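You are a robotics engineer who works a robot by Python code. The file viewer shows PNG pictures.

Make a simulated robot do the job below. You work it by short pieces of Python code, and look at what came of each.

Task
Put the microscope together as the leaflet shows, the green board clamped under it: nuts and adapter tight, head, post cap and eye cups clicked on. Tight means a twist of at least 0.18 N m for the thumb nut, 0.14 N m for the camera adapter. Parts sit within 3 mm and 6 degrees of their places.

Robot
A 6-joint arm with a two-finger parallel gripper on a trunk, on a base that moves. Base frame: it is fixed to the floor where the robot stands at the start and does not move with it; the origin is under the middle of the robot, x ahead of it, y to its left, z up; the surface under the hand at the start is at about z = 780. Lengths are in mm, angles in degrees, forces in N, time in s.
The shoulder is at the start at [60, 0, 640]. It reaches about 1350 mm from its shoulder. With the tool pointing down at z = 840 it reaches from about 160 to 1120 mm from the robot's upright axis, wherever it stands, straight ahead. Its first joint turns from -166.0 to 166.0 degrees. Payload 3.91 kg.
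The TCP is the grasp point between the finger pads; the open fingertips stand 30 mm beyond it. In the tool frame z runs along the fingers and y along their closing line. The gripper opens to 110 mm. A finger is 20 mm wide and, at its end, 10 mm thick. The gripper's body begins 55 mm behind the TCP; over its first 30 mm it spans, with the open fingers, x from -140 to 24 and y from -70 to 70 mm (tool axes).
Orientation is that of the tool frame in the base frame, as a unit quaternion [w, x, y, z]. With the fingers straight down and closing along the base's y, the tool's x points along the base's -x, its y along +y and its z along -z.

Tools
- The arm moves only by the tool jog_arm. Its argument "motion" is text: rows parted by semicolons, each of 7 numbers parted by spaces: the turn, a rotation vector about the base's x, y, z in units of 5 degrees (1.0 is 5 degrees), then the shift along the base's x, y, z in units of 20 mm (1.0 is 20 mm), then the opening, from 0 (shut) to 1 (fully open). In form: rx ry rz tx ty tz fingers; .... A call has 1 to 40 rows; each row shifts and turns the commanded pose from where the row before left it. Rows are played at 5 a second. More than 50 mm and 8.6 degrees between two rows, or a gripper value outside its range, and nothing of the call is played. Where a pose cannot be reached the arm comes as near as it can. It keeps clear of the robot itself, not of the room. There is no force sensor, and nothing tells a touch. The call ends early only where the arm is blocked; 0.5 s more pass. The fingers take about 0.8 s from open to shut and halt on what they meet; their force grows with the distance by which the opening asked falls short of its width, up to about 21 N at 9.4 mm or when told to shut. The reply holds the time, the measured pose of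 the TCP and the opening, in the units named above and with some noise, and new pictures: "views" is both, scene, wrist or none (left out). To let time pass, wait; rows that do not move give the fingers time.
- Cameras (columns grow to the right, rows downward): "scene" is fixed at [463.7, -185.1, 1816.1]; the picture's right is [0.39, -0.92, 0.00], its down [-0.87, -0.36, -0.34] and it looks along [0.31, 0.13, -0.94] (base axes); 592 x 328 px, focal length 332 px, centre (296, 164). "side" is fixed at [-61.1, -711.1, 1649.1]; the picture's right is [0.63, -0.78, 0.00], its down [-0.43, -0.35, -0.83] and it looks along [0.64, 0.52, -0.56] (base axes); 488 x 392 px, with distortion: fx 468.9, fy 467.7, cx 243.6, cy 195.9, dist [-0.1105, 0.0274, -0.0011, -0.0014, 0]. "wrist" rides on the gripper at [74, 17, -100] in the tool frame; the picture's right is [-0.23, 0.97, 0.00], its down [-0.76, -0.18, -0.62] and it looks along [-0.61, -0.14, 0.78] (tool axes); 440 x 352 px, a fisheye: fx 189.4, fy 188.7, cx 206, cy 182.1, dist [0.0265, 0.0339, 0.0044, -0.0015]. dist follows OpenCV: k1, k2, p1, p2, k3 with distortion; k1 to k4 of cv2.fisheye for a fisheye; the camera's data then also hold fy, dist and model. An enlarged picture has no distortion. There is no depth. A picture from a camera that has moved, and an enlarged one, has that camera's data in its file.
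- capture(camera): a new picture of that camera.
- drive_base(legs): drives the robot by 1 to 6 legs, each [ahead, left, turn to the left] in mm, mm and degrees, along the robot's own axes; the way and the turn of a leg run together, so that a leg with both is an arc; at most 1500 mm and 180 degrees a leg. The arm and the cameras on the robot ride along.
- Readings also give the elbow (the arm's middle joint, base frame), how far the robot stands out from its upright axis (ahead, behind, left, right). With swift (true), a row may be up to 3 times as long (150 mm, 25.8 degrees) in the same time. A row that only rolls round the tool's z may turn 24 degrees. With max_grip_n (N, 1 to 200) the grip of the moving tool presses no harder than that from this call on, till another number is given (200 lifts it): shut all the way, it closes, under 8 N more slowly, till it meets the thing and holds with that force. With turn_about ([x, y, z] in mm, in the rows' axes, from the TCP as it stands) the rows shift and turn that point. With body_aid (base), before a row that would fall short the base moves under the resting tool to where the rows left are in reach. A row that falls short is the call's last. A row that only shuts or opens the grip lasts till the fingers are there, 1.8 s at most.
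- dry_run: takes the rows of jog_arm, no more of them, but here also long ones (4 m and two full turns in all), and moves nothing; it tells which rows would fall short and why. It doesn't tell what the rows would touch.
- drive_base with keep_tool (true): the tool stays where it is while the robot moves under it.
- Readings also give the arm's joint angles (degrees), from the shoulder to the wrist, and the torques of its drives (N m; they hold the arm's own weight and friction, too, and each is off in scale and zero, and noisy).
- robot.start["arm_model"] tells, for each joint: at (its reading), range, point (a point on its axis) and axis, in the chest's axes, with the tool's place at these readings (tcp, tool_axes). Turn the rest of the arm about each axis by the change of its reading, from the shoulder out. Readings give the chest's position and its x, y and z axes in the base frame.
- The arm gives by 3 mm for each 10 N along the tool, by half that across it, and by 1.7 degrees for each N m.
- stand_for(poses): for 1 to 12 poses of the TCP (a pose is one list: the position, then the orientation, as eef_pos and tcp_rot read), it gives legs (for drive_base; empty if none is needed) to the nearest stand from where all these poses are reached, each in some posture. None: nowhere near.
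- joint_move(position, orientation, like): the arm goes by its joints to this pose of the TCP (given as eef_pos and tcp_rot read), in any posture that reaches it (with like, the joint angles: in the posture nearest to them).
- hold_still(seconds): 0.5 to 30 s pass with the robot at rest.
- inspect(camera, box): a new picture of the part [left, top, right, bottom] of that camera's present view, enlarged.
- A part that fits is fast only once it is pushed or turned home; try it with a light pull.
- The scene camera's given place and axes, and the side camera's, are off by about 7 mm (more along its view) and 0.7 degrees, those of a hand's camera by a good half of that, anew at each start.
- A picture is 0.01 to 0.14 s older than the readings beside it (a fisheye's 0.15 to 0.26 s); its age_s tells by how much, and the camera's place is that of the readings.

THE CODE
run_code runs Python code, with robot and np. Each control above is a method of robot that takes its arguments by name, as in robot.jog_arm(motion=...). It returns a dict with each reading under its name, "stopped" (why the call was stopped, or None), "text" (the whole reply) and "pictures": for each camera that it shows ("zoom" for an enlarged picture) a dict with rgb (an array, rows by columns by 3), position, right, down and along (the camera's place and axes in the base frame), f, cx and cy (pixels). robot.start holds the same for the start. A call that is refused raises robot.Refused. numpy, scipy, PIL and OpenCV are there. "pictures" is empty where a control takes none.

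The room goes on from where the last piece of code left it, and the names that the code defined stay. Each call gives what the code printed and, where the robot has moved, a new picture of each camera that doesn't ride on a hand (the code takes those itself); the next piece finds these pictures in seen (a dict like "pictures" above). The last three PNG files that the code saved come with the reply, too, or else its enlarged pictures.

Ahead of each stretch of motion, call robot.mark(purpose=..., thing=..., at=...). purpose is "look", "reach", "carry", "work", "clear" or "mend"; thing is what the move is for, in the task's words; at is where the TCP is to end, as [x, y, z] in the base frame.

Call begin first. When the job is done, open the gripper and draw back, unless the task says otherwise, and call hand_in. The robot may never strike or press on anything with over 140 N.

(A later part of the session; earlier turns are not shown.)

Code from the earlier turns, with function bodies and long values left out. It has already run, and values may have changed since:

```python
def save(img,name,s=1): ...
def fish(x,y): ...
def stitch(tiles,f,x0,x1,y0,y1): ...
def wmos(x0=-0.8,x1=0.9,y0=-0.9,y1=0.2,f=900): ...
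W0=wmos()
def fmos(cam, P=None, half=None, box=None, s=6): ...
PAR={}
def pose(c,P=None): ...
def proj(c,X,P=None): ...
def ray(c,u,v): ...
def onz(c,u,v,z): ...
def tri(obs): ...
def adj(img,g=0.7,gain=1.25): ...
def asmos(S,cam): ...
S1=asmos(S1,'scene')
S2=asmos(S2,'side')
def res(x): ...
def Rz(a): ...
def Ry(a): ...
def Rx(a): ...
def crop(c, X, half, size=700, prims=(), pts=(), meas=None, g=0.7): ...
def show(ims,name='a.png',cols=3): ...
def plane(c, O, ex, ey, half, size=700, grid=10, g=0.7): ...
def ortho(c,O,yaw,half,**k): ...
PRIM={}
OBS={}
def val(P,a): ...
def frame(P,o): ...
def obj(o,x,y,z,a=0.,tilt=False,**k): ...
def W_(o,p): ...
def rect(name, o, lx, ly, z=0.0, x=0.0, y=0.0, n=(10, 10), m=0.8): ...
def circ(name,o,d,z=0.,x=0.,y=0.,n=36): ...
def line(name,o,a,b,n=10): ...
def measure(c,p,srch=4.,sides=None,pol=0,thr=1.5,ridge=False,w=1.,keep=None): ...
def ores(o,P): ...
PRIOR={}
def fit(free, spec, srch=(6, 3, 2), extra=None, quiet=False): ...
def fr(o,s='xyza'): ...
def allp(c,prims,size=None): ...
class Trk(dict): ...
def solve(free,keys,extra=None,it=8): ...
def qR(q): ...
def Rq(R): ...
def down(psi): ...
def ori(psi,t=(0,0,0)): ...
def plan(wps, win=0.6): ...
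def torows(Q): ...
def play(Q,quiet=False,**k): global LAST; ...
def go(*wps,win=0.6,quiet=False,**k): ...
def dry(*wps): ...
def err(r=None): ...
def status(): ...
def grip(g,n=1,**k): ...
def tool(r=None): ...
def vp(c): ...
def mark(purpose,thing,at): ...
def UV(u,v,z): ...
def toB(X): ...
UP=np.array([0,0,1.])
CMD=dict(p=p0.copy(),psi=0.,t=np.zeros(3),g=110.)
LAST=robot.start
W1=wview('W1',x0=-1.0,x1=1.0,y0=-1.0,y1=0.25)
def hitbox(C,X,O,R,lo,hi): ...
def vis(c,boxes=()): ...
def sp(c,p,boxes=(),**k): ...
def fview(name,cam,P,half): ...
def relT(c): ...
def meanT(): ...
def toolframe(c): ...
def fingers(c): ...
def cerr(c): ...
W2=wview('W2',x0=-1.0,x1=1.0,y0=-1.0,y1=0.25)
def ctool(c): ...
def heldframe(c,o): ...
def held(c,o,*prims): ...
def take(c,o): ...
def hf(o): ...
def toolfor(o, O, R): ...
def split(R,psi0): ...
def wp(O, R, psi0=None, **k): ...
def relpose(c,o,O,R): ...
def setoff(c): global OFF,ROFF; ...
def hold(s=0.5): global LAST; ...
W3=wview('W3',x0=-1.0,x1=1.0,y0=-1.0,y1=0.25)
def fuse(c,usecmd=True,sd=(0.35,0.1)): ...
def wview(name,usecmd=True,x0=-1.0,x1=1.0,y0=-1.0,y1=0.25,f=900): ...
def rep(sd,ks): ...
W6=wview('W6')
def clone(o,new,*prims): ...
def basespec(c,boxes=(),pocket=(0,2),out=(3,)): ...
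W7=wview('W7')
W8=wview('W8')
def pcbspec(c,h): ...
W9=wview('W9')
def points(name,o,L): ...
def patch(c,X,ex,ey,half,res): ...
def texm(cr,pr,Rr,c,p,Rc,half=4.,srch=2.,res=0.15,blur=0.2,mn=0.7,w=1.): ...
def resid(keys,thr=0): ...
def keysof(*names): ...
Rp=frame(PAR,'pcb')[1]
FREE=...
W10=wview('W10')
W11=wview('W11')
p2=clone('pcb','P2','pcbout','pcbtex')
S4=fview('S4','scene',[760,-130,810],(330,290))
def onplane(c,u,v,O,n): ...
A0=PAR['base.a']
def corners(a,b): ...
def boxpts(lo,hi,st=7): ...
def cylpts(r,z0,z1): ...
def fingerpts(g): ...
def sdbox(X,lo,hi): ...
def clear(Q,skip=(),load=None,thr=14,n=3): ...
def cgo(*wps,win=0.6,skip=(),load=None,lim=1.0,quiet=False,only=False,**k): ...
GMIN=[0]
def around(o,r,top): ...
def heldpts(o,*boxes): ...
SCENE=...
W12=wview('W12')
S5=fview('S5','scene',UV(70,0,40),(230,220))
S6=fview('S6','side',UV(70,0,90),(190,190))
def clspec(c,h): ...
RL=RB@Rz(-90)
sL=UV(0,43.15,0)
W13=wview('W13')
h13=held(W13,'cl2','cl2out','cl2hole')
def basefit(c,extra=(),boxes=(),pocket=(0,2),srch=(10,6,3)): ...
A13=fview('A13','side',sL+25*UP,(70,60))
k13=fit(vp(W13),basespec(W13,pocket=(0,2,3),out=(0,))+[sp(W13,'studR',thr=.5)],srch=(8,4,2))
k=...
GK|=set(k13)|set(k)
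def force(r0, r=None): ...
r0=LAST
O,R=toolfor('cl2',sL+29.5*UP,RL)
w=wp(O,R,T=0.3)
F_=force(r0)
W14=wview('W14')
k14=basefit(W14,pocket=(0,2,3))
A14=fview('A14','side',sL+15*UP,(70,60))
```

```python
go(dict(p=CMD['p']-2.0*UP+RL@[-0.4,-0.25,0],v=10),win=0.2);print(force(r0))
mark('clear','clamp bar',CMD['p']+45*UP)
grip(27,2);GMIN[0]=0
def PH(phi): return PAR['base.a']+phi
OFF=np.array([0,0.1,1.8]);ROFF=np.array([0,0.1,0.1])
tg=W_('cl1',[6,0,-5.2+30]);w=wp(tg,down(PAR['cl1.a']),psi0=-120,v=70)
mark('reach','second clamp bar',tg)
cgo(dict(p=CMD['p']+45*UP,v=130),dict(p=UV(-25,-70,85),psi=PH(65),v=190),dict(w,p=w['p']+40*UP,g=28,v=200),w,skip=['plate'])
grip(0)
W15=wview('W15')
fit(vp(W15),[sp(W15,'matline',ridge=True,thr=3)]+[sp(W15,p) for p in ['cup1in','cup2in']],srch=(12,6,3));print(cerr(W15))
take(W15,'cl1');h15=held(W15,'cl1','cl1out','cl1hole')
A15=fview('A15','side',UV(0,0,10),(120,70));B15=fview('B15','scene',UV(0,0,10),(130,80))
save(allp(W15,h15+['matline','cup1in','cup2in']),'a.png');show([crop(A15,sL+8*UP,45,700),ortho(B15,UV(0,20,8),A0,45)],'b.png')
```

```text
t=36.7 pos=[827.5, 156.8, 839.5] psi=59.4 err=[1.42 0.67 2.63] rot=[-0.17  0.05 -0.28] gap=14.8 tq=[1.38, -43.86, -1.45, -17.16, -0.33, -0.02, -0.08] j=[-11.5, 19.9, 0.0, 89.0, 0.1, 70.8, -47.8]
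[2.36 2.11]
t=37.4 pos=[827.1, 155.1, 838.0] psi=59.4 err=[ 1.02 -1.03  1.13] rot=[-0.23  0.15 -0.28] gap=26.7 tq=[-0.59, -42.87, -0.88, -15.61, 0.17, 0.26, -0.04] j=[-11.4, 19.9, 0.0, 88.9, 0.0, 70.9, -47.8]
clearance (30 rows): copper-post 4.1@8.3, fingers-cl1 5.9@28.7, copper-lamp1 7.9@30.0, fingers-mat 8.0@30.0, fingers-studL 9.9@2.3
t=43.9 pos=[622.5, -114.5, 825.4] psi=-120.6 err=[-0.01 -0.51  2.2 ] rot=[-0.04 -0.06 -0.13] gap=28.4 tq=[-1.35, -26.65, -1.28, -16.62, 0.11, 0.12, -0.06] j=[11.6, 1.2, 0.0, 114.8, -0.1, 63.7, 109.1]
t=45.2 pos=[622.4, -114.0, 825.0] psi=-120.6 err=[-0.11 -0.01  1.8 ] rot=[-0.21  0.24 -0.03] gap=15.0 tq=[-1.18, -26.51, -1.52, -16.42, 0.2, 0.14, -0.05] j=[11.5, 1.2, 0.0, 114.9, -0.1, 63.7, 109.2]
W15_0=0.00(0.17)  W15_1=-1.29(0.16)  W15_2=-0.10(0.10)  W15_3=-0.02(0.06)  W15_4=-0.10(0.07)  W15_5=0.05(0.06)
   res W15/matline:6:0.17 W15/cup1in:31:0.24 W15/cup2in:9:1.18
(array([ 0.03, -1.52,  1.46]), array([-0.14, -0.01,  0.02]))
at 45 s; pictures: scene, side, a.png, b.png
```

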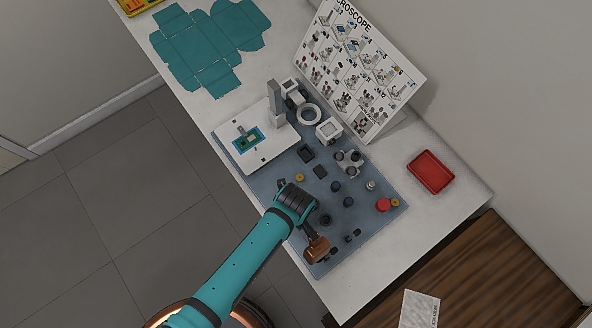

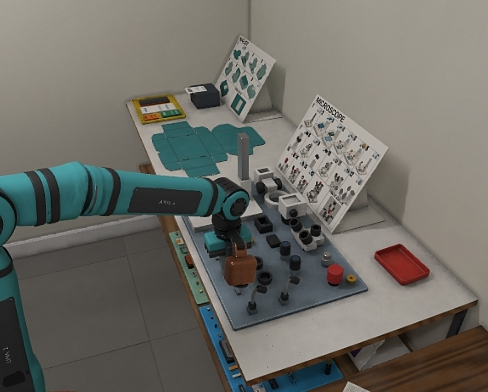

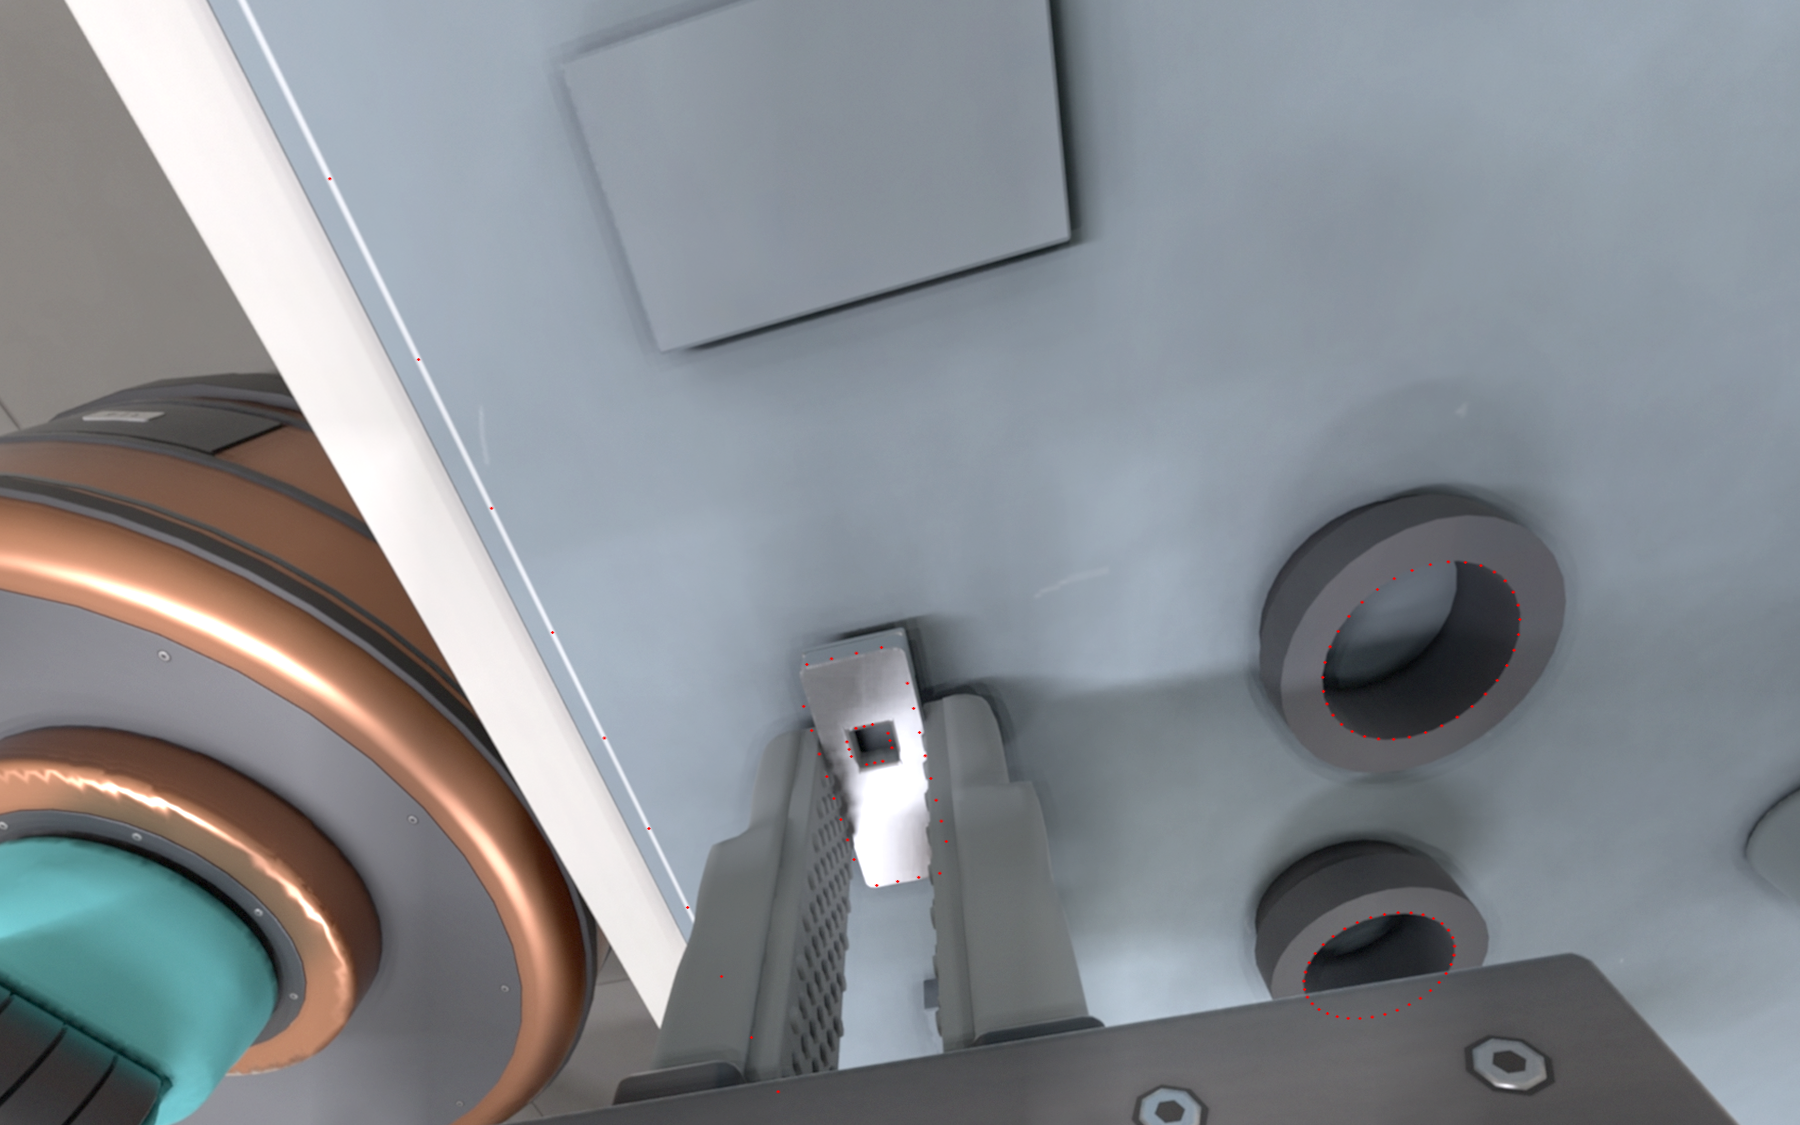

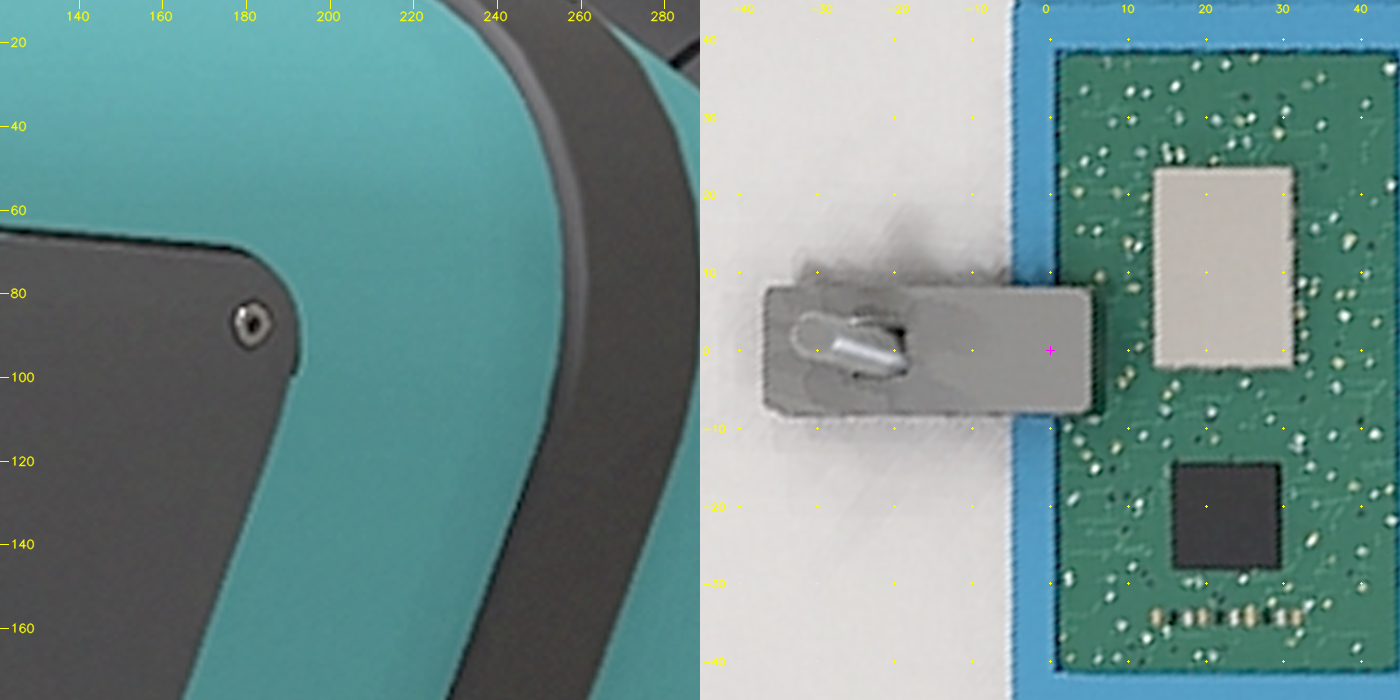

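```python
def fingers(c):
    n=c['name'];g=c['gap']/2;T=toolframe(c);out=[]
    for s,k in((1,'P'),(-1,'M')):
        y=lambda P,s=s:s*(g+P['f.d'])
        line(f'{n}f{k}tip',T,[-6,y,'f.z'],[6,y,'f.z'],8)
        line(f'{n}f{k}back',T,[lambda P:P['f.x']-P['f.w1']/2,y,27],[lambda P:P['f.x']-P['f.w0']/2,y,-10],14)
        line(f'{n}f{k}front',T,[lambda P:P['f.x']+P['f.w1']/2,y,27],[lambda P:P['f.x']+P['f.w0']/2,y,-10],14)
        out+=[f'{n}f{k}tip',f'{n}f{k}back',f'{n}f{k}front']
    return out
PAR['f.z']=30.;PAR['f.x']=0.;PRIOR['f.z']=(30,0.7);PRIOR['f.x']=(0,0.4)
for c in (W0,W1,W7): fingers(c)
GK|={k for k in keysof('W12','W15') if k[1] in('matline','cup1in','cup2in')}|set(k14)|{k for k in keysof('W10','W11') if k[1] in('sockR','pocket','studL','studR','baseout')}
GK-={('W15','cup2in')}
GK|={measure(c,p,srch=2.5,**k) for c,p,k in [sp(S5,'pocket',pol=1,sides=[0,2]),sp(S5,'sockL',pol=1),sp(S5,'sockR',pol=1),sp(S5,'posttop'),sp(S6,'posttop'),sp(S4,'matline',ridge=True,thr=3)]}
FREE=list(dict.fromkeys(FREE+['f.z','f.x']+fr('P2')+sum([vp(c) for c in (W10,W11,W12,W13,W14,W15)],[])))
sd=solve(FREE,GK,it=10);rep(sd,['wrist','base','f.','mat','scene','side']);resid(GK,0.45)
for c in (W1,W2,W3,W6,W7,W8,W9,W10,W11,W12,W13,W14,W15): print(c['name'],*cerr(c),np.array([PAR[k] for k in vp(c)]))
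```

```text
scene0=-2.97(0.65)  scene1=3.40(0.70)  scene2=0.36(0.77)  scene3=-0.15(0.03)  scene4=0.30(0.03)  scene5=-0.16(0.03)  side0=3.34(0.80)  side1=0.77(0.83)  side2=-3.98(0.74)  side3=0.05(0.03)  side4=0.11(0.03)  side5=0.18(0.03)  wrist0=1.83(0.10)  wrist1=1.23(0.45)  wrist2=-0.19(0.55)  wrist3=0.12(0.04)  wrist4=0.36(0.04)  wrist5=0.16(0.02)  mat.x=798.16(0.19)  mat.y=-81.73(0.19)  mat.z=786.50(0.70)  mat.a=-30.56(0.03)  mat.l=362.25(0.18)  mat.w=587.91(0.30)  base.x=808.04(0.16)  base.y=125.82(0.18)  base.z=806.72(0.69)  base.a=-30.57(0.04)  base.pl=100.55(0.07)  base.pw=56.66(0.08)  base.sv=86.14(0.06)  base.ss=12.49(0.02)  base.ptz=219.92(0.16)  base.ptx=117.31(0.16)  base.pa=23.77(0.11)  base.pb=36.28(0.14)  f.d=0.58(0.08)  f.w0=19.25(0.08)  f.w1=19.32(0.09)  base.l=220.44(0.17)  base.w=200.42(0.13)  base.ox=35.14(0.07)  base.tv=43.08(0.05)  base.tz=23.89(0.07)  base.td=3.86(0.02)  f.z=30.07(0.66)  f.x=-0.31(0.20)
A3/W3:trayin:20:0.47 W0/nut1hole:16:0.52 W0/trayin:40:0.48 W7/W7fPtip:8:0.65 W7/pcbout:10:1.53
W1 [0.63 0.21 0.98] [ 0.04 -0.05  0.16] [ 0.51  0.23 -0.33 -0.01  0.02  0.02]
W2 [-0.3   0.5   1.39] [ 0.1  -0.03  0.07] [-0.18 -0.09 -0.17  0.03 -0.   -0.02]
W3 [0.06 0.78 1.15] [-0.08  0.11 -0.25] [ 0.28 -0.05 -0.14 -0.05 -0.   -0.07]
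W6 [0.   0.7  1.77] [0.29 0.16 0.12] [-0.4  -0.07 -0.27  0.1   0.06  0.02]
W7 [-0.09 -0.33  2.05] [-0.05  0.23  0.29] [-0.22 -0.25 -0.02 -0.01  0.09  0.07]
W8 [0.05 0.15 2.15] [ 0.12  0.15 -0.09] [-0.17  0.14  0.38  0.06  0.07 -0.03]
W9 [-0.23  0.87  2.56] [-0.04  0.08  0.02] [ 0.27  0.34  1.04  0.    0.02 -0.01]
W10 [0.11 0.74 3.17] [-0.05  0.04 -0.21] [-0.13 -0.06  0.23 -0.02  0.01 -0.05]
W11 [-0.08  0.58  0.79] [-0.03  0.04  0.02] [-0.17 -0.36 -0.67 -0.01 -0.01  0.02]
W12 [-0.    0.25  1.77] [ 0.17 -0.04  0.24] [-0.21 -0.3   0.17 -0.01  0.02  0.03]
W13 [0.46 1.48 1.03] [-0.05  0.01 -0.1 ] [ 0.31  0.4  -0.58  0.03 -0.06  0.02]
W14 [0.5  0.65 2.46] [-0.1   0.03 -0.09] [ 0.48  0.42  0.17 -0.01 -0.05  0.03]
W15 [ 0.27 -0.87  1.55] [-0.19  0.01  0.04] [ 0.26 -0.54 -0.06 -0.07 -0.08  0.06]
at 45 s; pictures: none, as the robot has not moved
```

```python
def cgo(*wps,win=0.6,skip=(),load=None,lim=1.0,big=7.,quiet=False,only=False,**k):
    Q=plan(wps,win);b=clear(Q,skip,load)
    if only: return Q
    if any(v[0]<(lim if kk[0] in('fingers','load') else big) for kk,v in b.items()): raise RuntimeError('too near; not moved')
    return play(Q,quiet,**k)
take(W15,'cl1');PAR['cl1H.y']=0.
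fit(fr('cl1H','xya'),[sp(W15,h15[0]),(W15,h15[1],{})],srch=(5,3));print([round(PAR[k],2) for k in hf('cl1')])
RB=frame(PAR,'base')[1];RR=RB@Rz(90);sL=UV(0,43.08,0);sR=UV(0,-43.08,0)
O,R=toolfor('cl1',sR+31.5*UP,RR);OFF=np.array([0.1,0.8,1.6]);ROFF=np.array([0,0.05,0])
mark('carry','second clamp bar',O-24*UP);GMIN[0]=16;del SCENE['cl1'];SCENE['clL']=([-8,16,0],[8,58,8])
w=wp(O,R,psi0=60,v=60)
cgo(dict(p=CMD['p']+45*UP,v=130),dict(p=UV(-35,-125,78),psi=PH(62)),dict(w,p=w['p']+18*UP,v=150),w)
W16=wview('W16');h16=held(W16,'cl1','cl1out','cl1hole')
CLB=[('base',[-9,15,0],[9,59,9])]
k16=basefit(W16,pocket=(0,2,3));print(relpose(W16,'cl1',sR,RR))
hold(0.6);W17=wview('W17');h17=held(W17,'cl1','cl1out','cl1hole');k17=basefit(W17,pocket=(0,2,3));print(relpose(W17,'cl1',sR,RR))
A17=fview('A17','side',sR+25*UP,(70,60))
fit(fr('cl1H','xyza'),[sp(W17,h17[0]),(W17,h17[1],{}),(A17,h17[0],dict(sides=[2])),(A17,h17[1],{})],srch=(4,3))
print(relpose(W17,'cl1',sR,RR))
show([crop(W17,sR+25*UP,35,900,h17+['studR']),crop(A17,sR+25*UP,35,900,h17+['studR'])])
```

```text
cl1H.x=-7.15(0.06)  cl1H.y=0.34(0.04)  cl1H.a=3.12(0.38)
   res W15/W15:cl1out:13:1.16 W15/W15:cl1hole:11:0.81
[-7.15, 0.34, -24.56, 3.12, np.float64(0.12), np.float64(-0.18)]
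clearance (28 rows): fingers-studR 4.6@28.0, copper-lamp1 9.4@0.3, fingers-mat 9.5@0.3
t=51.3 pos=[789.0, 92.7, 863.7] psi=56.3 err=[-1.32 -0.9   2.51] rot=[0.11 0.12 0.16] gap=15.0 tq=[-1.42, -41.15, -1.06, -17.71, 0.2, -0.03, -0.06] j=[-7.2, 15.1, 0.0, 93.3, 0.3, 71.5, -49.3]
W16/P2:pcbtex:16:0.22 W16/baseout:20:0.04 W16/pocket:16:0.07 W16/sockR:20:0.12
off (array([-0.11,  0.34,  1.9 ]), array([ 0.09, -0.  ,  0.21]))
(array([-0.46, -0.08, 31.79]), array([ 0.  , -0.1 ,  0.21]))
W17/P2:pcbtex:16:0.26 W17/baseout:20:0.06 W17/pocket:16:0.13 W17/sockR:20:0.07
off (array([0.03, 0.36, 0.98]), array([0.03, 0.01, 0.17]))
(array([-0.39, -0.19, 30.87]), array([-0.01, -0.05,  0.17]))
cl1H.x=-6.95(0.12)  cl1H.y=-0.22(0.07)  cl1H.z=-24.06(0.23)  cl1H.a=-1.05(0.53)
   res W17/W17:cl1out:8:0.35 W17/W17:cl1hole:11:0.40 A17/W17:cl1out:4:0.67 A17/W17:cl1hole:12:0.52
(array([-0.22, -0.77, 31.37]), array([-0.  , -0.03, -4.01]))
at 52 s; pictures: scene, side, a.png
```

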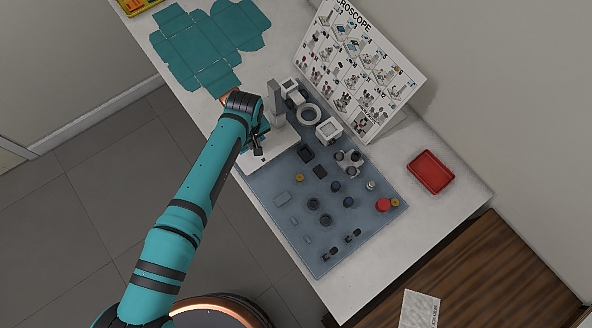

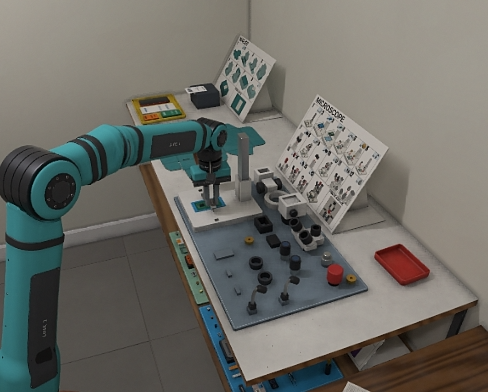

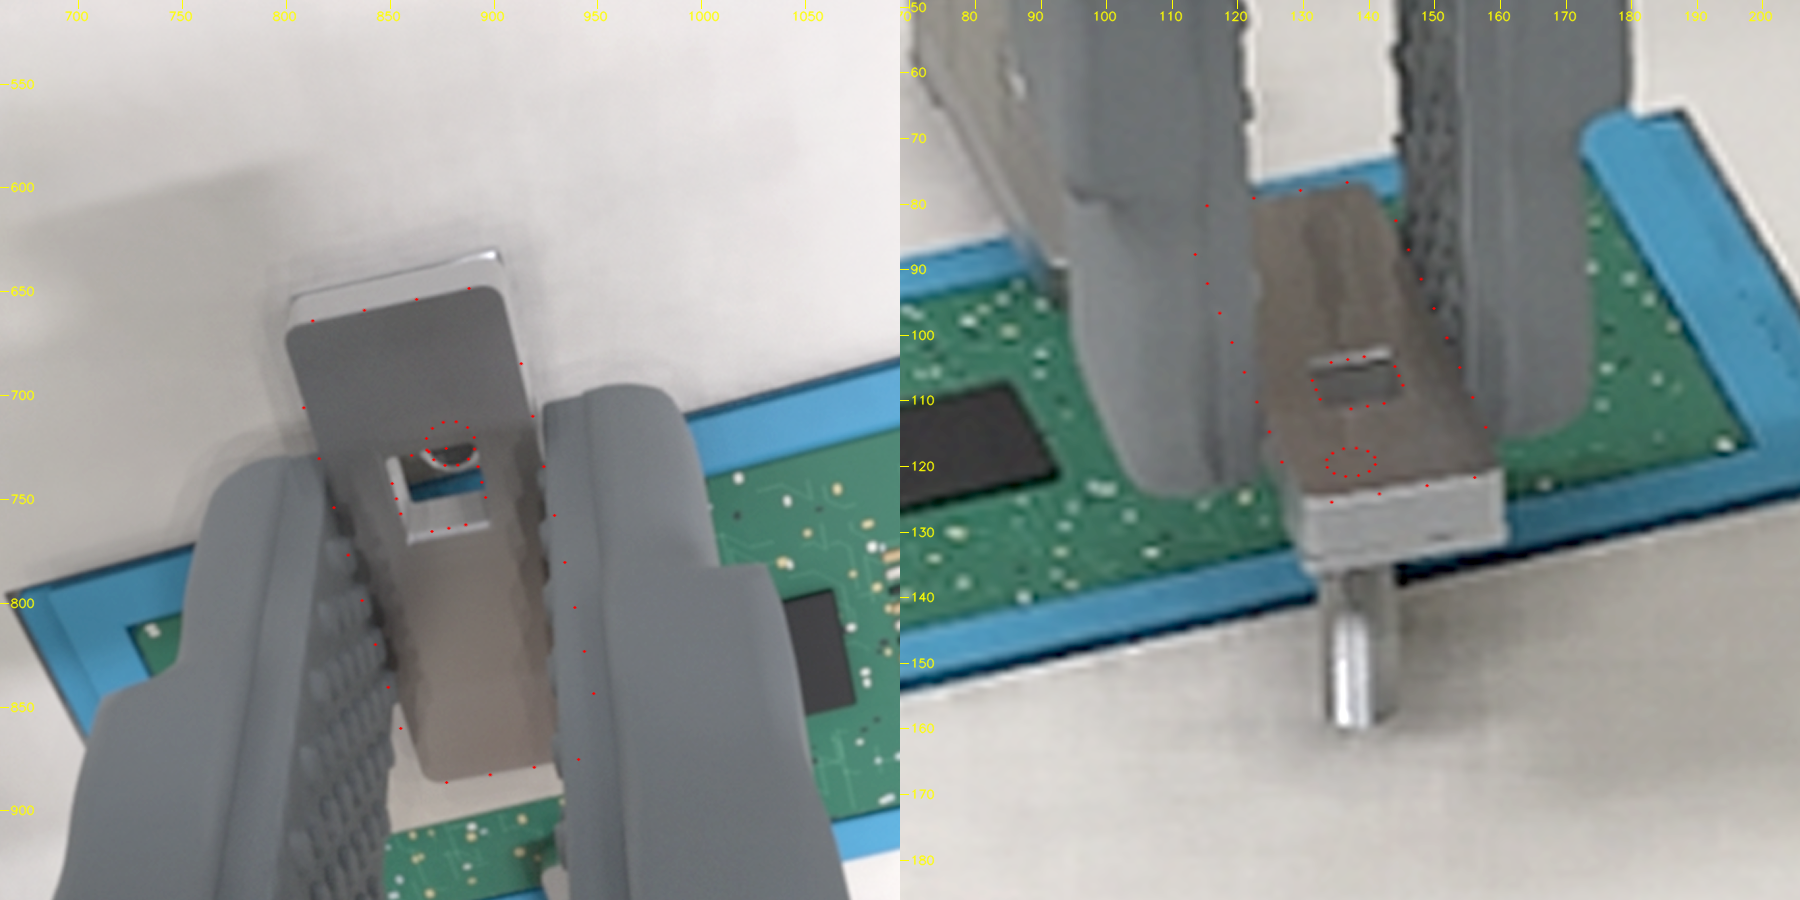

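```python
PAR['cl1H.a']=0.;PAR['cl1H.y']=-0.05;PAR['cl1H.x']=-7.0;PAR['cl1H.z']=-24.3
r0=LAST;OFF=np.array([0.15,0.4,1.5]);ROFF=np.array([0.0,0.0,0.])
O,R=toolfor('cl1',sR+30.5*UP,RR);w=wp(O,R,T=0.4)
go(w,dict(p=w['p']-10*UP,v=25),win=0.2);F_=force(r0);print(F_)
if F_.mean()<6:
    go(dict(p=w['p']-22.8*UP,v=25),win=0.2);print(force(r0))
W18=wview('W18');k18=basefit(W18,pocket=(0,2,3));print(relpose(W18,'cl1',sR,RR))
A18=fview('A18','side',sR+15*UP,(70,60))
show([crop(W18,sR+8*UP,35,900),crop(A18,sR+8*UP,35,900)])
```

```text
t=53.4 pos=[789.1, 94.5, 851.4] psi=59.4 err=[-0.44  0.2   1.37] rot=[ 0.05  0.18 -0.09] gap=15.0 tq=[-0.88, -41.48, -1.35, -17.11, 0.34, 0.02, -0.08] j=[-7.3, 15.3, 0.0, 94.1, 0.2, 70.6, -52.1]
[-0.48  1.26]
t=54.5 pos=[789.9, 93.9, 838.8] psi=59.4 err=[ 0.36 -0.4   1.57] rot=[ 0.05  0.18 -0.09] gap=15.0 tq=[-0.77, -41.02, -1.49, -16.57, 0.17, 0.14, -0.14] j=[-7.3, 15.6, 0.0, 95.2, 0.2, 69.3, -52.2]
[0.15 2.28]
W18/P2:pcbtex:16:0.24 W18/baseout:18:0.11 W18/pocket:15:0.06 W18/sockR:20:0.13
off (array([-0.47,  0.13,  3.87]), array([0.13, 0.11, 0.05]))
(array([-0.53,  0.46, 10.07]), array([ 0.16, -0.05,  0.05]))
at 55 s; pictures: scene, side, a.png
```

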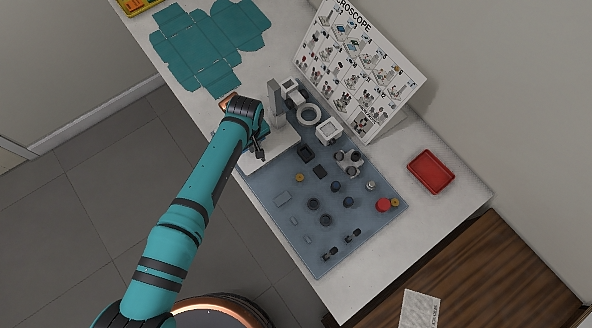

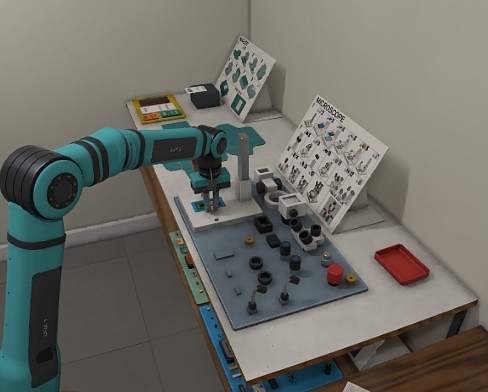

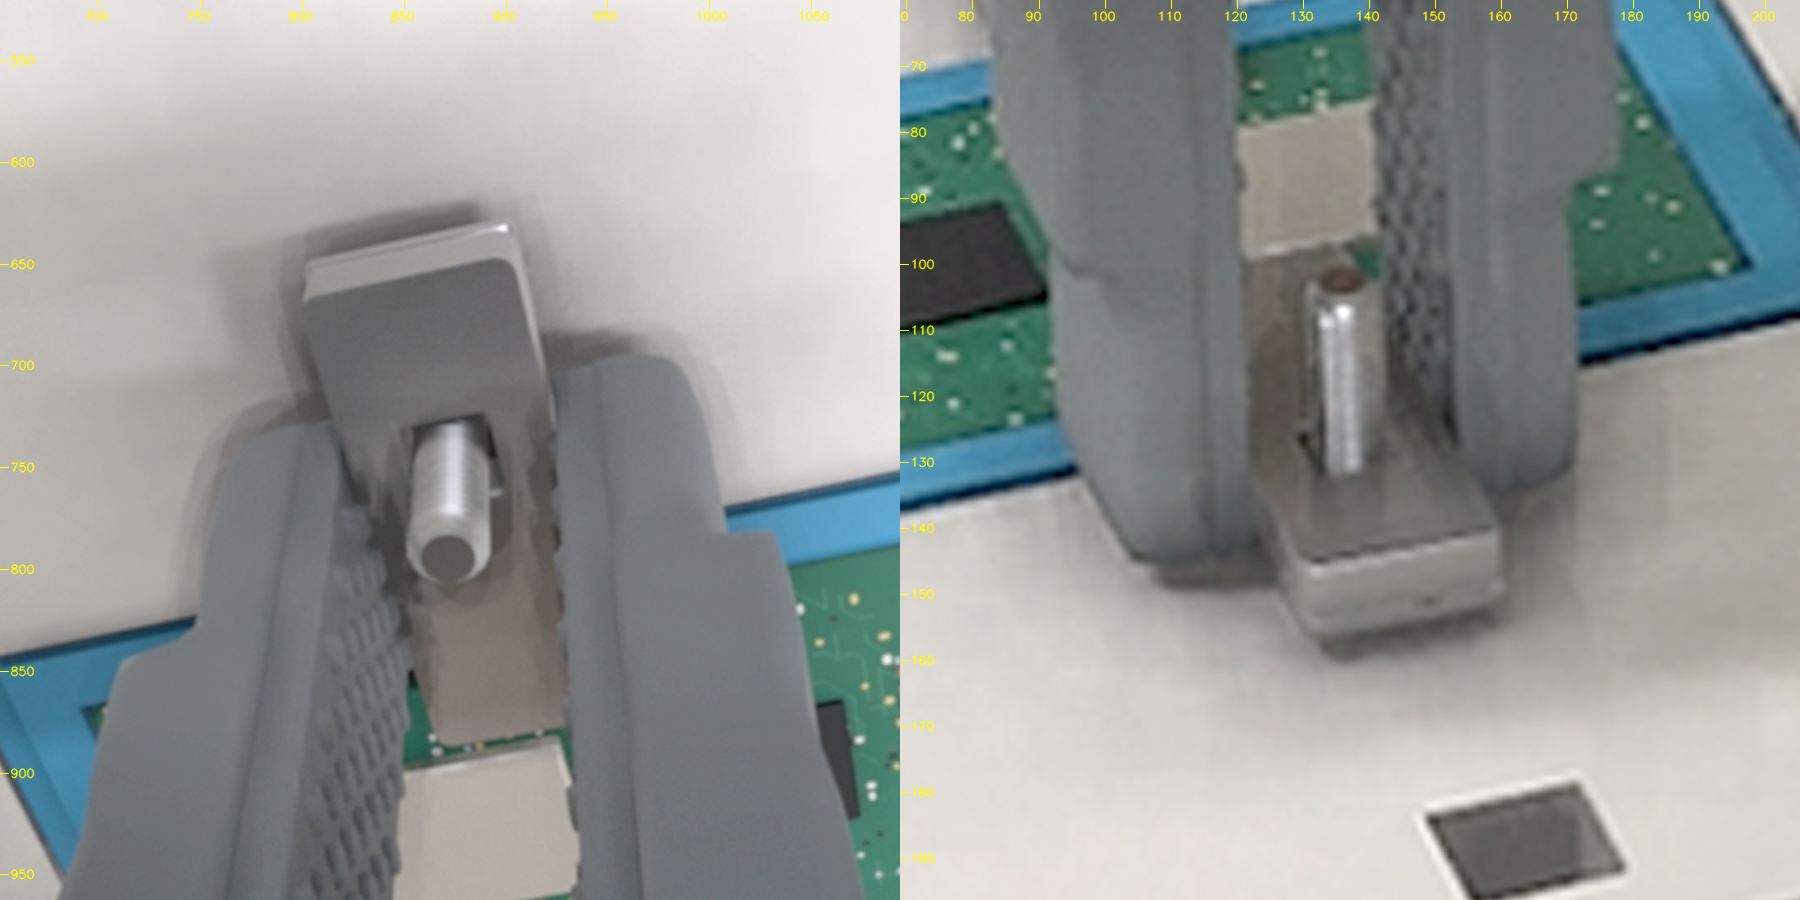

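```python
def poly(name,o,d,z,N=12,k=3):
    t=np.repeat(np.arange(N),k)*2*np.pi/N;s=np.tile(np.linspace(-.5,.5,k),N)*np.tan(np.pi/N)
    def f(P):
        O,R=frame(P,o);r=val(P,d)/2;return O+np.c_[r*(np.cos(t)-s*np.sin(t)),r*(np.sin(t)+s*np.cos(t)),np.full(len(t),val(P,z))]@R.T,np.c_[-np.sin(t),np.cos(t),0*t]@R.T
    f.side=np.repeat(np.arange(N),k);PRIM[name]=f
PAR['nut.af']=25.;PAR['nut.kz']=-11.
for n in('nut1','nut2'): poly(n+'top',n,'nut.af',0.);poly(n+'low',n,'nut.af','nut.kz')
def facing(c,o,sign=1,m=0.15):
    def k(X):
        O,R=frame(PAR,o) if isinstance(o,str) else o(PAR);C,_=pose(c);a=(X-O)@R;b=(C-O)@R;return sign*(a[:,:2]@b[:2])/np.linalg.norm(a[:,:2],axis=1)/np.linalg.norm(b[:2])>m
    return k
for n,VV in(('nut1',(W2,W1,S2)),('nut2',(S1,S4,S2))):
    best=[]
    for a in range(0,30,5):
        PAR[n+'.a']=float(a);ks=fit([n+'.a','nut.af'],[(c,n+'top',{}) for c in VV],srch=(3,2),quiet=True);best.append((np.mean(np.abs(np.concatenate([ores(OBS[k],PAR) for k in ks]))),PAR[n+'.a'],PAR['nut.af']))
    print(sorted(best)[:3]);PAR[n+'.a']=sorted(best)[0][1]
fit(['nut.kz'],[(c,'nut1low',dict(keep=facing(c,'nut1'))) for c in(W2,W1,S2)],srch=(5,3))
print([round(PAR[k],2) for k in fr('nut1')+fr('nut2')])
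show([crop(W2,W_('nut1',[0,0,-5]),22,600,['nut1top','nut1low']),crop(S2,W_('nut1',[0,0,-5]),22,600,['nut1top','nut1low']),crop(S4,W_('nut2',[0,0,-5]),22,600,['nut2top'])])
```

```text
[(np.float64(0.14348107449857844), 14.405673001080247, 25.294454934266707), (np.float64(0.14370085084309023), 14.399068454764821, 25.29463838498756), (np.float64(0.14382069264442598), 14.401395303939626, 25.294697171905355)]
[(np.float64(0.07449787826654787), 14.331718672498484, 25.264734147611623), (np.float64(0.07535149845913382), 14.350953561565921, 25.26031331463871), (np.float64(0.07807887733861316), 14.39760320022338, 25.273923448749326)]
nut.kz=-9.94(0.05)
   res W2/nut1low:16:0.23 W1/nut1low:16:0.21 S2/nut1low:16:0.15
[756.17, -78.37, 802.63, 14.41, 796.27, -383.12, 802.58, 14.33]
at 55 s; pictures: a.png
```

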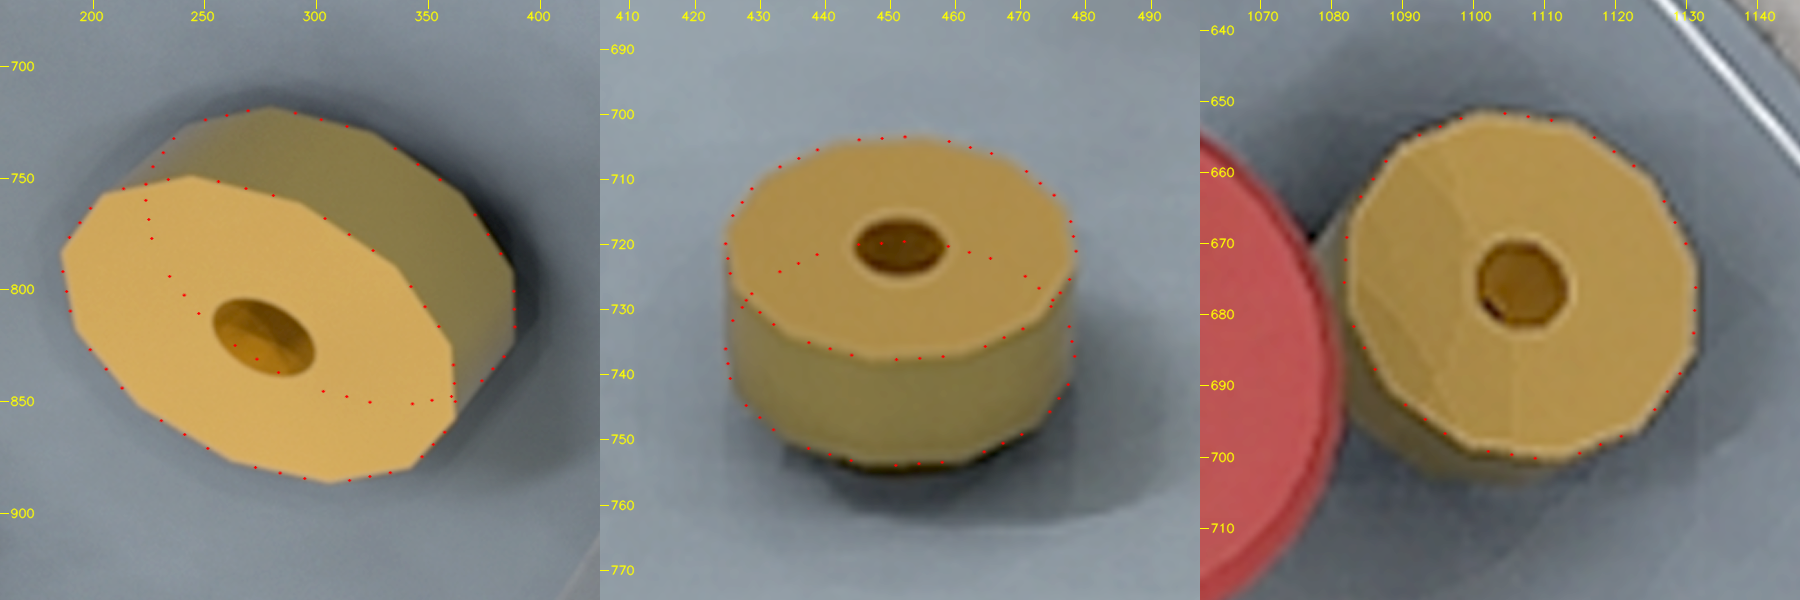

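```python
mark('clear','second clamp bar',CMD['p']+45*UP)
grip(27,2);GMIN[0]=0;SCENE['clR']=([-8,-58,0],[8,-16,8])
OFF=np.array([0,-0.3,1.3]);ROFF=np.array([0,0.1,0.1])
tg=W_('nut1',[0,0,-11+30]);w=wp(tg,down(PAR['nut1.a']+120),psi0=130,v=70)
mark('reach','thumb nut',tg)
cgo(dict(p=CMD['p']+40*UP,v=130),dict(w,p=w['p']+40*UP,g=38,v=200),w,skip=['plate'])
grip(0)
W19=wview('W19')
rect('colbot','col','col.l','col.w',z='col.bz',m=.7);PAR['col.bz']=-24
take(W19,'nut1');h19=held(W19,'nut1','nut1top','nut1hole','nut1low')
A19=fview('A19','side',UV(0,0,10),(120,70));B19=fview('B19','scene',UV(0,0,10),(130,80))
save(allp(W19,h19+['colhole','coltop','captop','baseout']),'a.png');show([crop(A19,UV(0,0,8),70,800),ortho(B19,UV(0,0,8),A0,70,size=800)],'b.png')
```

```text
t=55.3 pos=[789.8, 93.8, 838.8] psi=59.4 err=[ 0.26 -0.5   1.57] rot=[ 0.11  0.08 -0.09] gap=27.2 tq=[-0.87, -39.52, -1.4, -15.47, 0.2, 0.01, -0.02] j=[-7.3, 15.5, 0.0, 95.2, 0.2, 69.1, -52.2]
clearance (17 rows): fingers-nut1 2.8@15.0, fingers-mat 5.1@17.0, fingers-clR 5.5@0.3, fingers-studR 9.2@2.7
t=59.1 pos=[754.9, -77.7, 822.0] psi=134.3 err=[-1.27  0.37  1.67] rot=[ 0.06 -0.05 -0.1 ] gap=37.2 tq=[-0.98, -37.95, -1.32, -16.77, 0.3, 0.24, -0.04] j=[6.5, 12.7, 0.0, 101.0, 0.1, 66.0, -140.9]
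t=59.6 pos=[754.9, -78.1, 821.8] psi=134.3 err=[-1.27 -0.03  1.47] rot=[ 0.06 -0.05  0.05] gap=24.1 tq=[-0.23, -37.1, -1.43, -16.96, 0.23, 0.37, -0.08] j=[6.5, 12.7, 0.0, 100.9, 0.2, 66.0, -141.0]
at 60 s; pictures: scene, side, a.png, b.png
```

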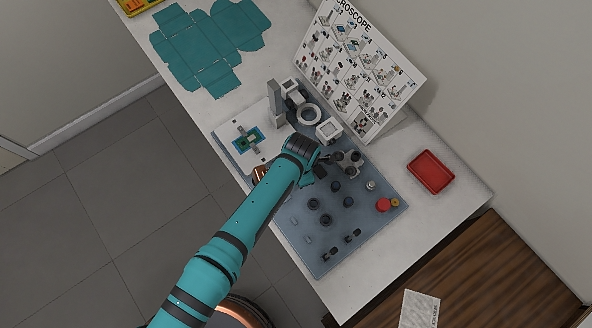

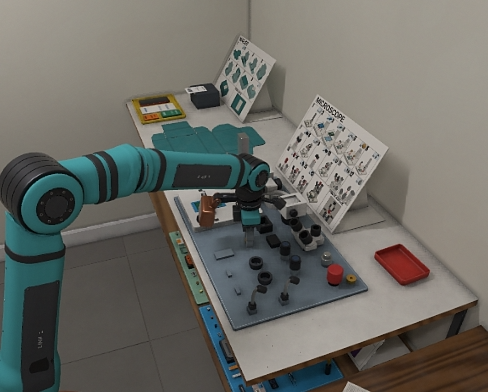

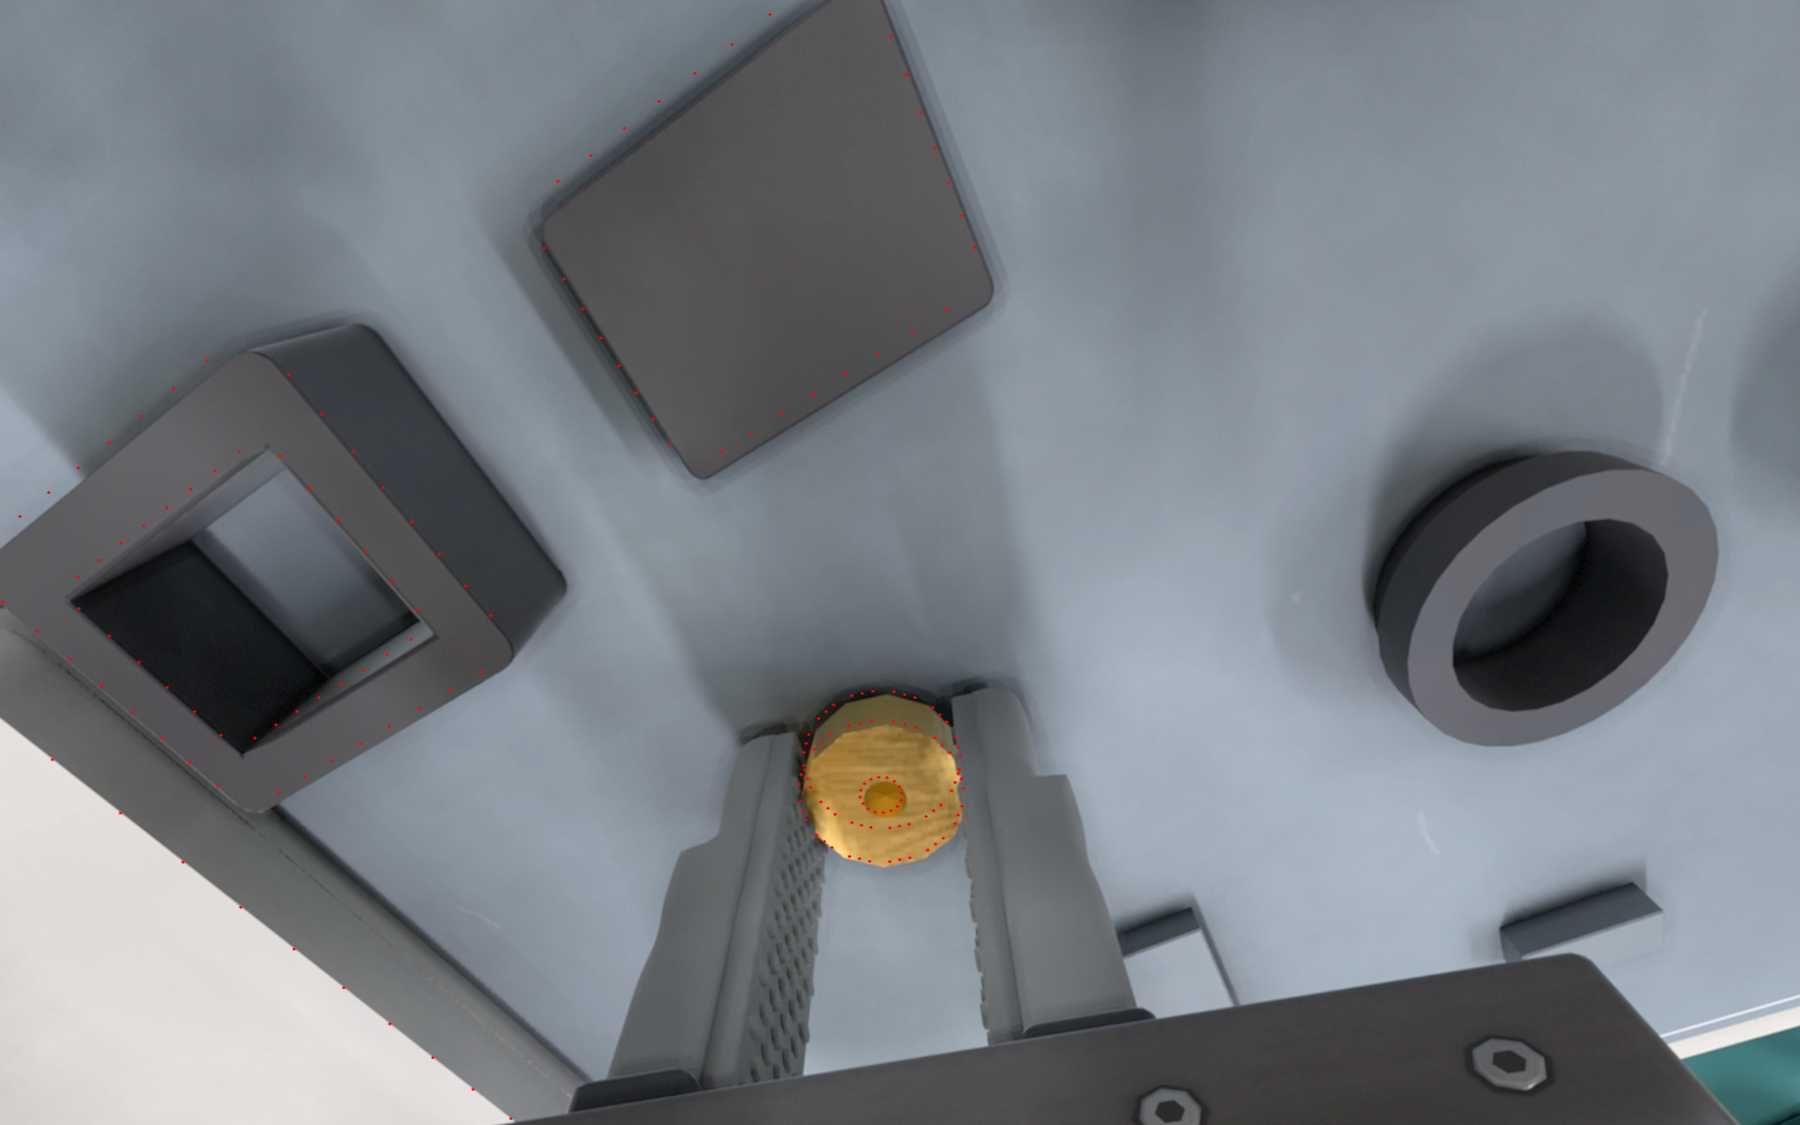

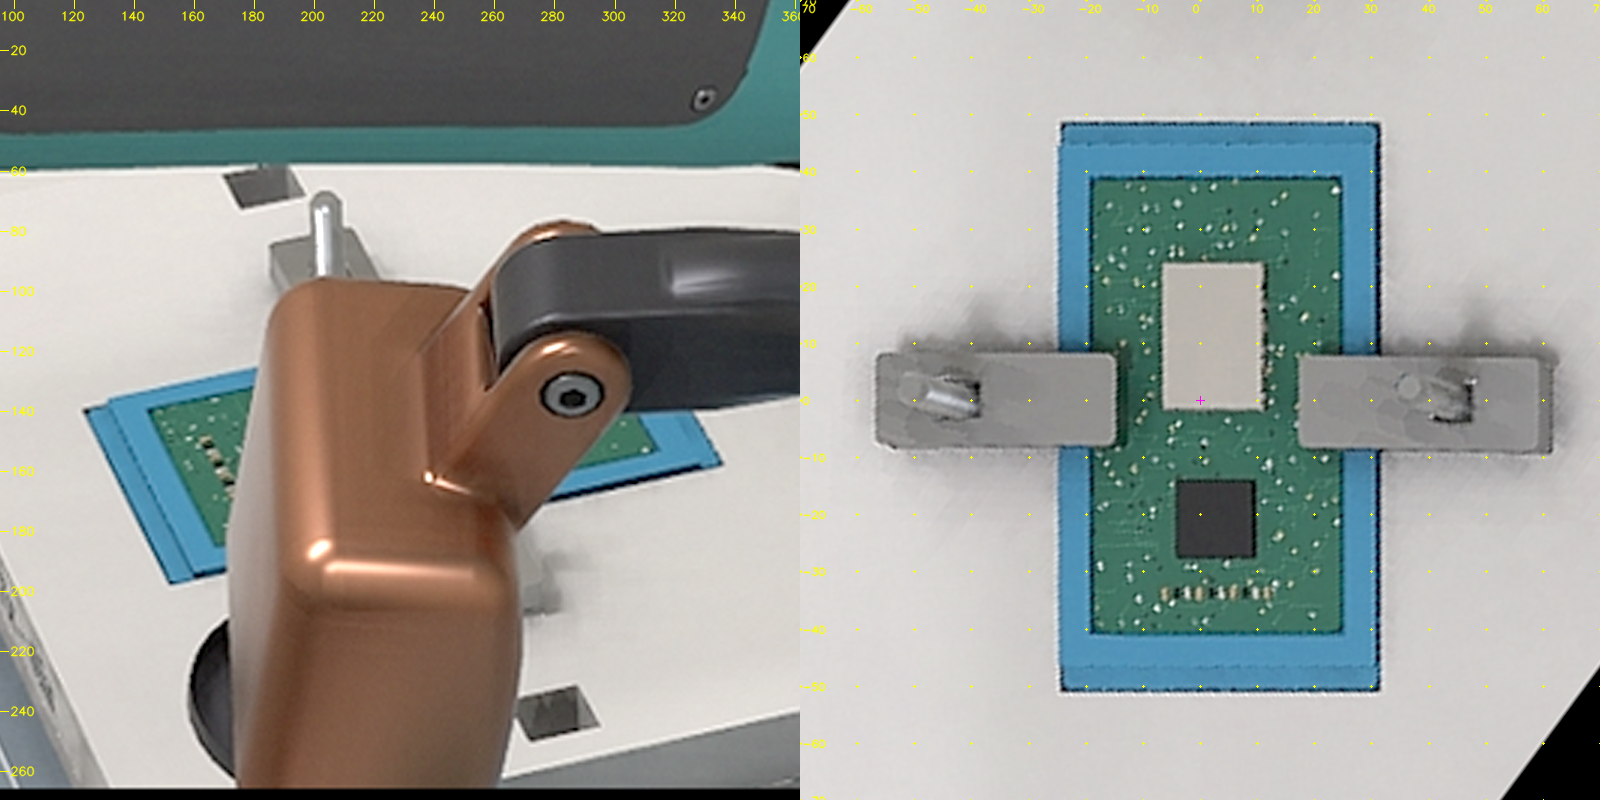

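```python
def settle(n=2,**k): return play(np.array([np.r_[CMD['p'],CMD['psi'],CMD['t'],CMD['g']]]*n),**k)
_plan=plan
def plan(wps,win=0.6):
    Q=_plan([w for w in wps if w!='s'],win)
    return np.vstack([Q,Q[-1],Q[-1]]) if any(isinstance(w,str) for w in wps) else Q
k19=fit(vp(W19),[sp(W19,'cup1in'),sp(W19,'baseout',sides=[3],pol=-1),sp(W19,'matline',ridge=True,thr=3)],srch=(12,6,3));print(cerr(W19))
take(W19,'nut1')
def nutspec(c,h): return [sp(c,h[0]),(c,h[1],{})]
fit(fr('nut1H','xya'),nutspec(W19,h19),srch=(6,3));print([round(PAR[k],2) for k in hf('nut1')])
OFF=np.array([0.1,0.5,1.1]);ROFF=np.array([0,0.05,0])
psi=PH(198);R=down(psi);o2,_=frame(PAR,'nut1H');O=sR+(24+2.5+16)*UP-Rz(psi)@o2
mark('carry','thumb nut',O-12*UP);GMIN[0]=25;del SCENE['nut1']
w=wp(O,R,psi0=165,v=60)
cgo(dict(p=CMD['p']+62*UP,v=140),dict(w,p=w['p']+15*UP+RB@[-8,0,0],v=170),w,'s',big=5)
W20=wview('W20');h20=held(W20,'nut1','nut1top','nut1hole','nut1low')
k20=basefit(W20,boxes=CLB+[('base',[-9,-59,0],[9,-15,9])],pocket=(0,1,2,3));print(relpose(W20,'nut1',sR,RB)[0])
A20=fview('A20','side',sR+25*UP,(70,60))
show([crop(W20,sR+15*UP,110,1100,h20+['studR','pocket','sockR','baseout']),crop(A20,sR+25*UP,35,800,h20+['studR'])])
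```

```text
W19_0=0.84(0.16)  W19_1=-0.65(0.16)  W19_2=0.29(0.12)  W19_3=-0.02(0.06)  W19_4=-0.05(0.06)  W19_5=0.06(0.08)
   res W19/cup1in:36:0.27 W19/baseout:9:0.17
(array([-0.23, -0.67,  1.61]), array([ 0.05, -0.02,  0.12]))
nut1H.x=0.12(0.03)  nut1H.y=-0.13(0.04)  nut1H.a=-119.04(1.32)
   res W19/W19:nut1top:24:0.53 W19/W19:nut1hole:16:0.35
[0.12, -0.13, -19.31, -119.04, np.float64(0.13), np.float64(-0.02)]
clearance (14 rows): camera-post 6.2@12.0, fingers-mat 6.7@0.3, fingers-studR 11.7@12.0
t=62.5 pos=[785.4, 87.7, 867.5] psi=167.4 err=[-0.72 -0.37  0.08] rot=[-0.    0.05  0.06] gap=23.3 tq=[-1.06, -40.18, -1.47, -18.24, 0.18, 0.39, 0.03] j=[-7.0, 14.3, 0.0, 93.8, 0.0, 71.6, -160.5]
W20/P2:pcbtex:54:0.93 W20/baseout:13:0.08 W20/pocket:25:0.27 W20/sockL:20:0.13 W20/sockR:20:0.26
off (array([-0.22,  1.57,  0.96]), array([ 0.07, -0.01,  0.07]))
[-0.82  0.79 42.36]
at 63 s; pictures: scene, side
```

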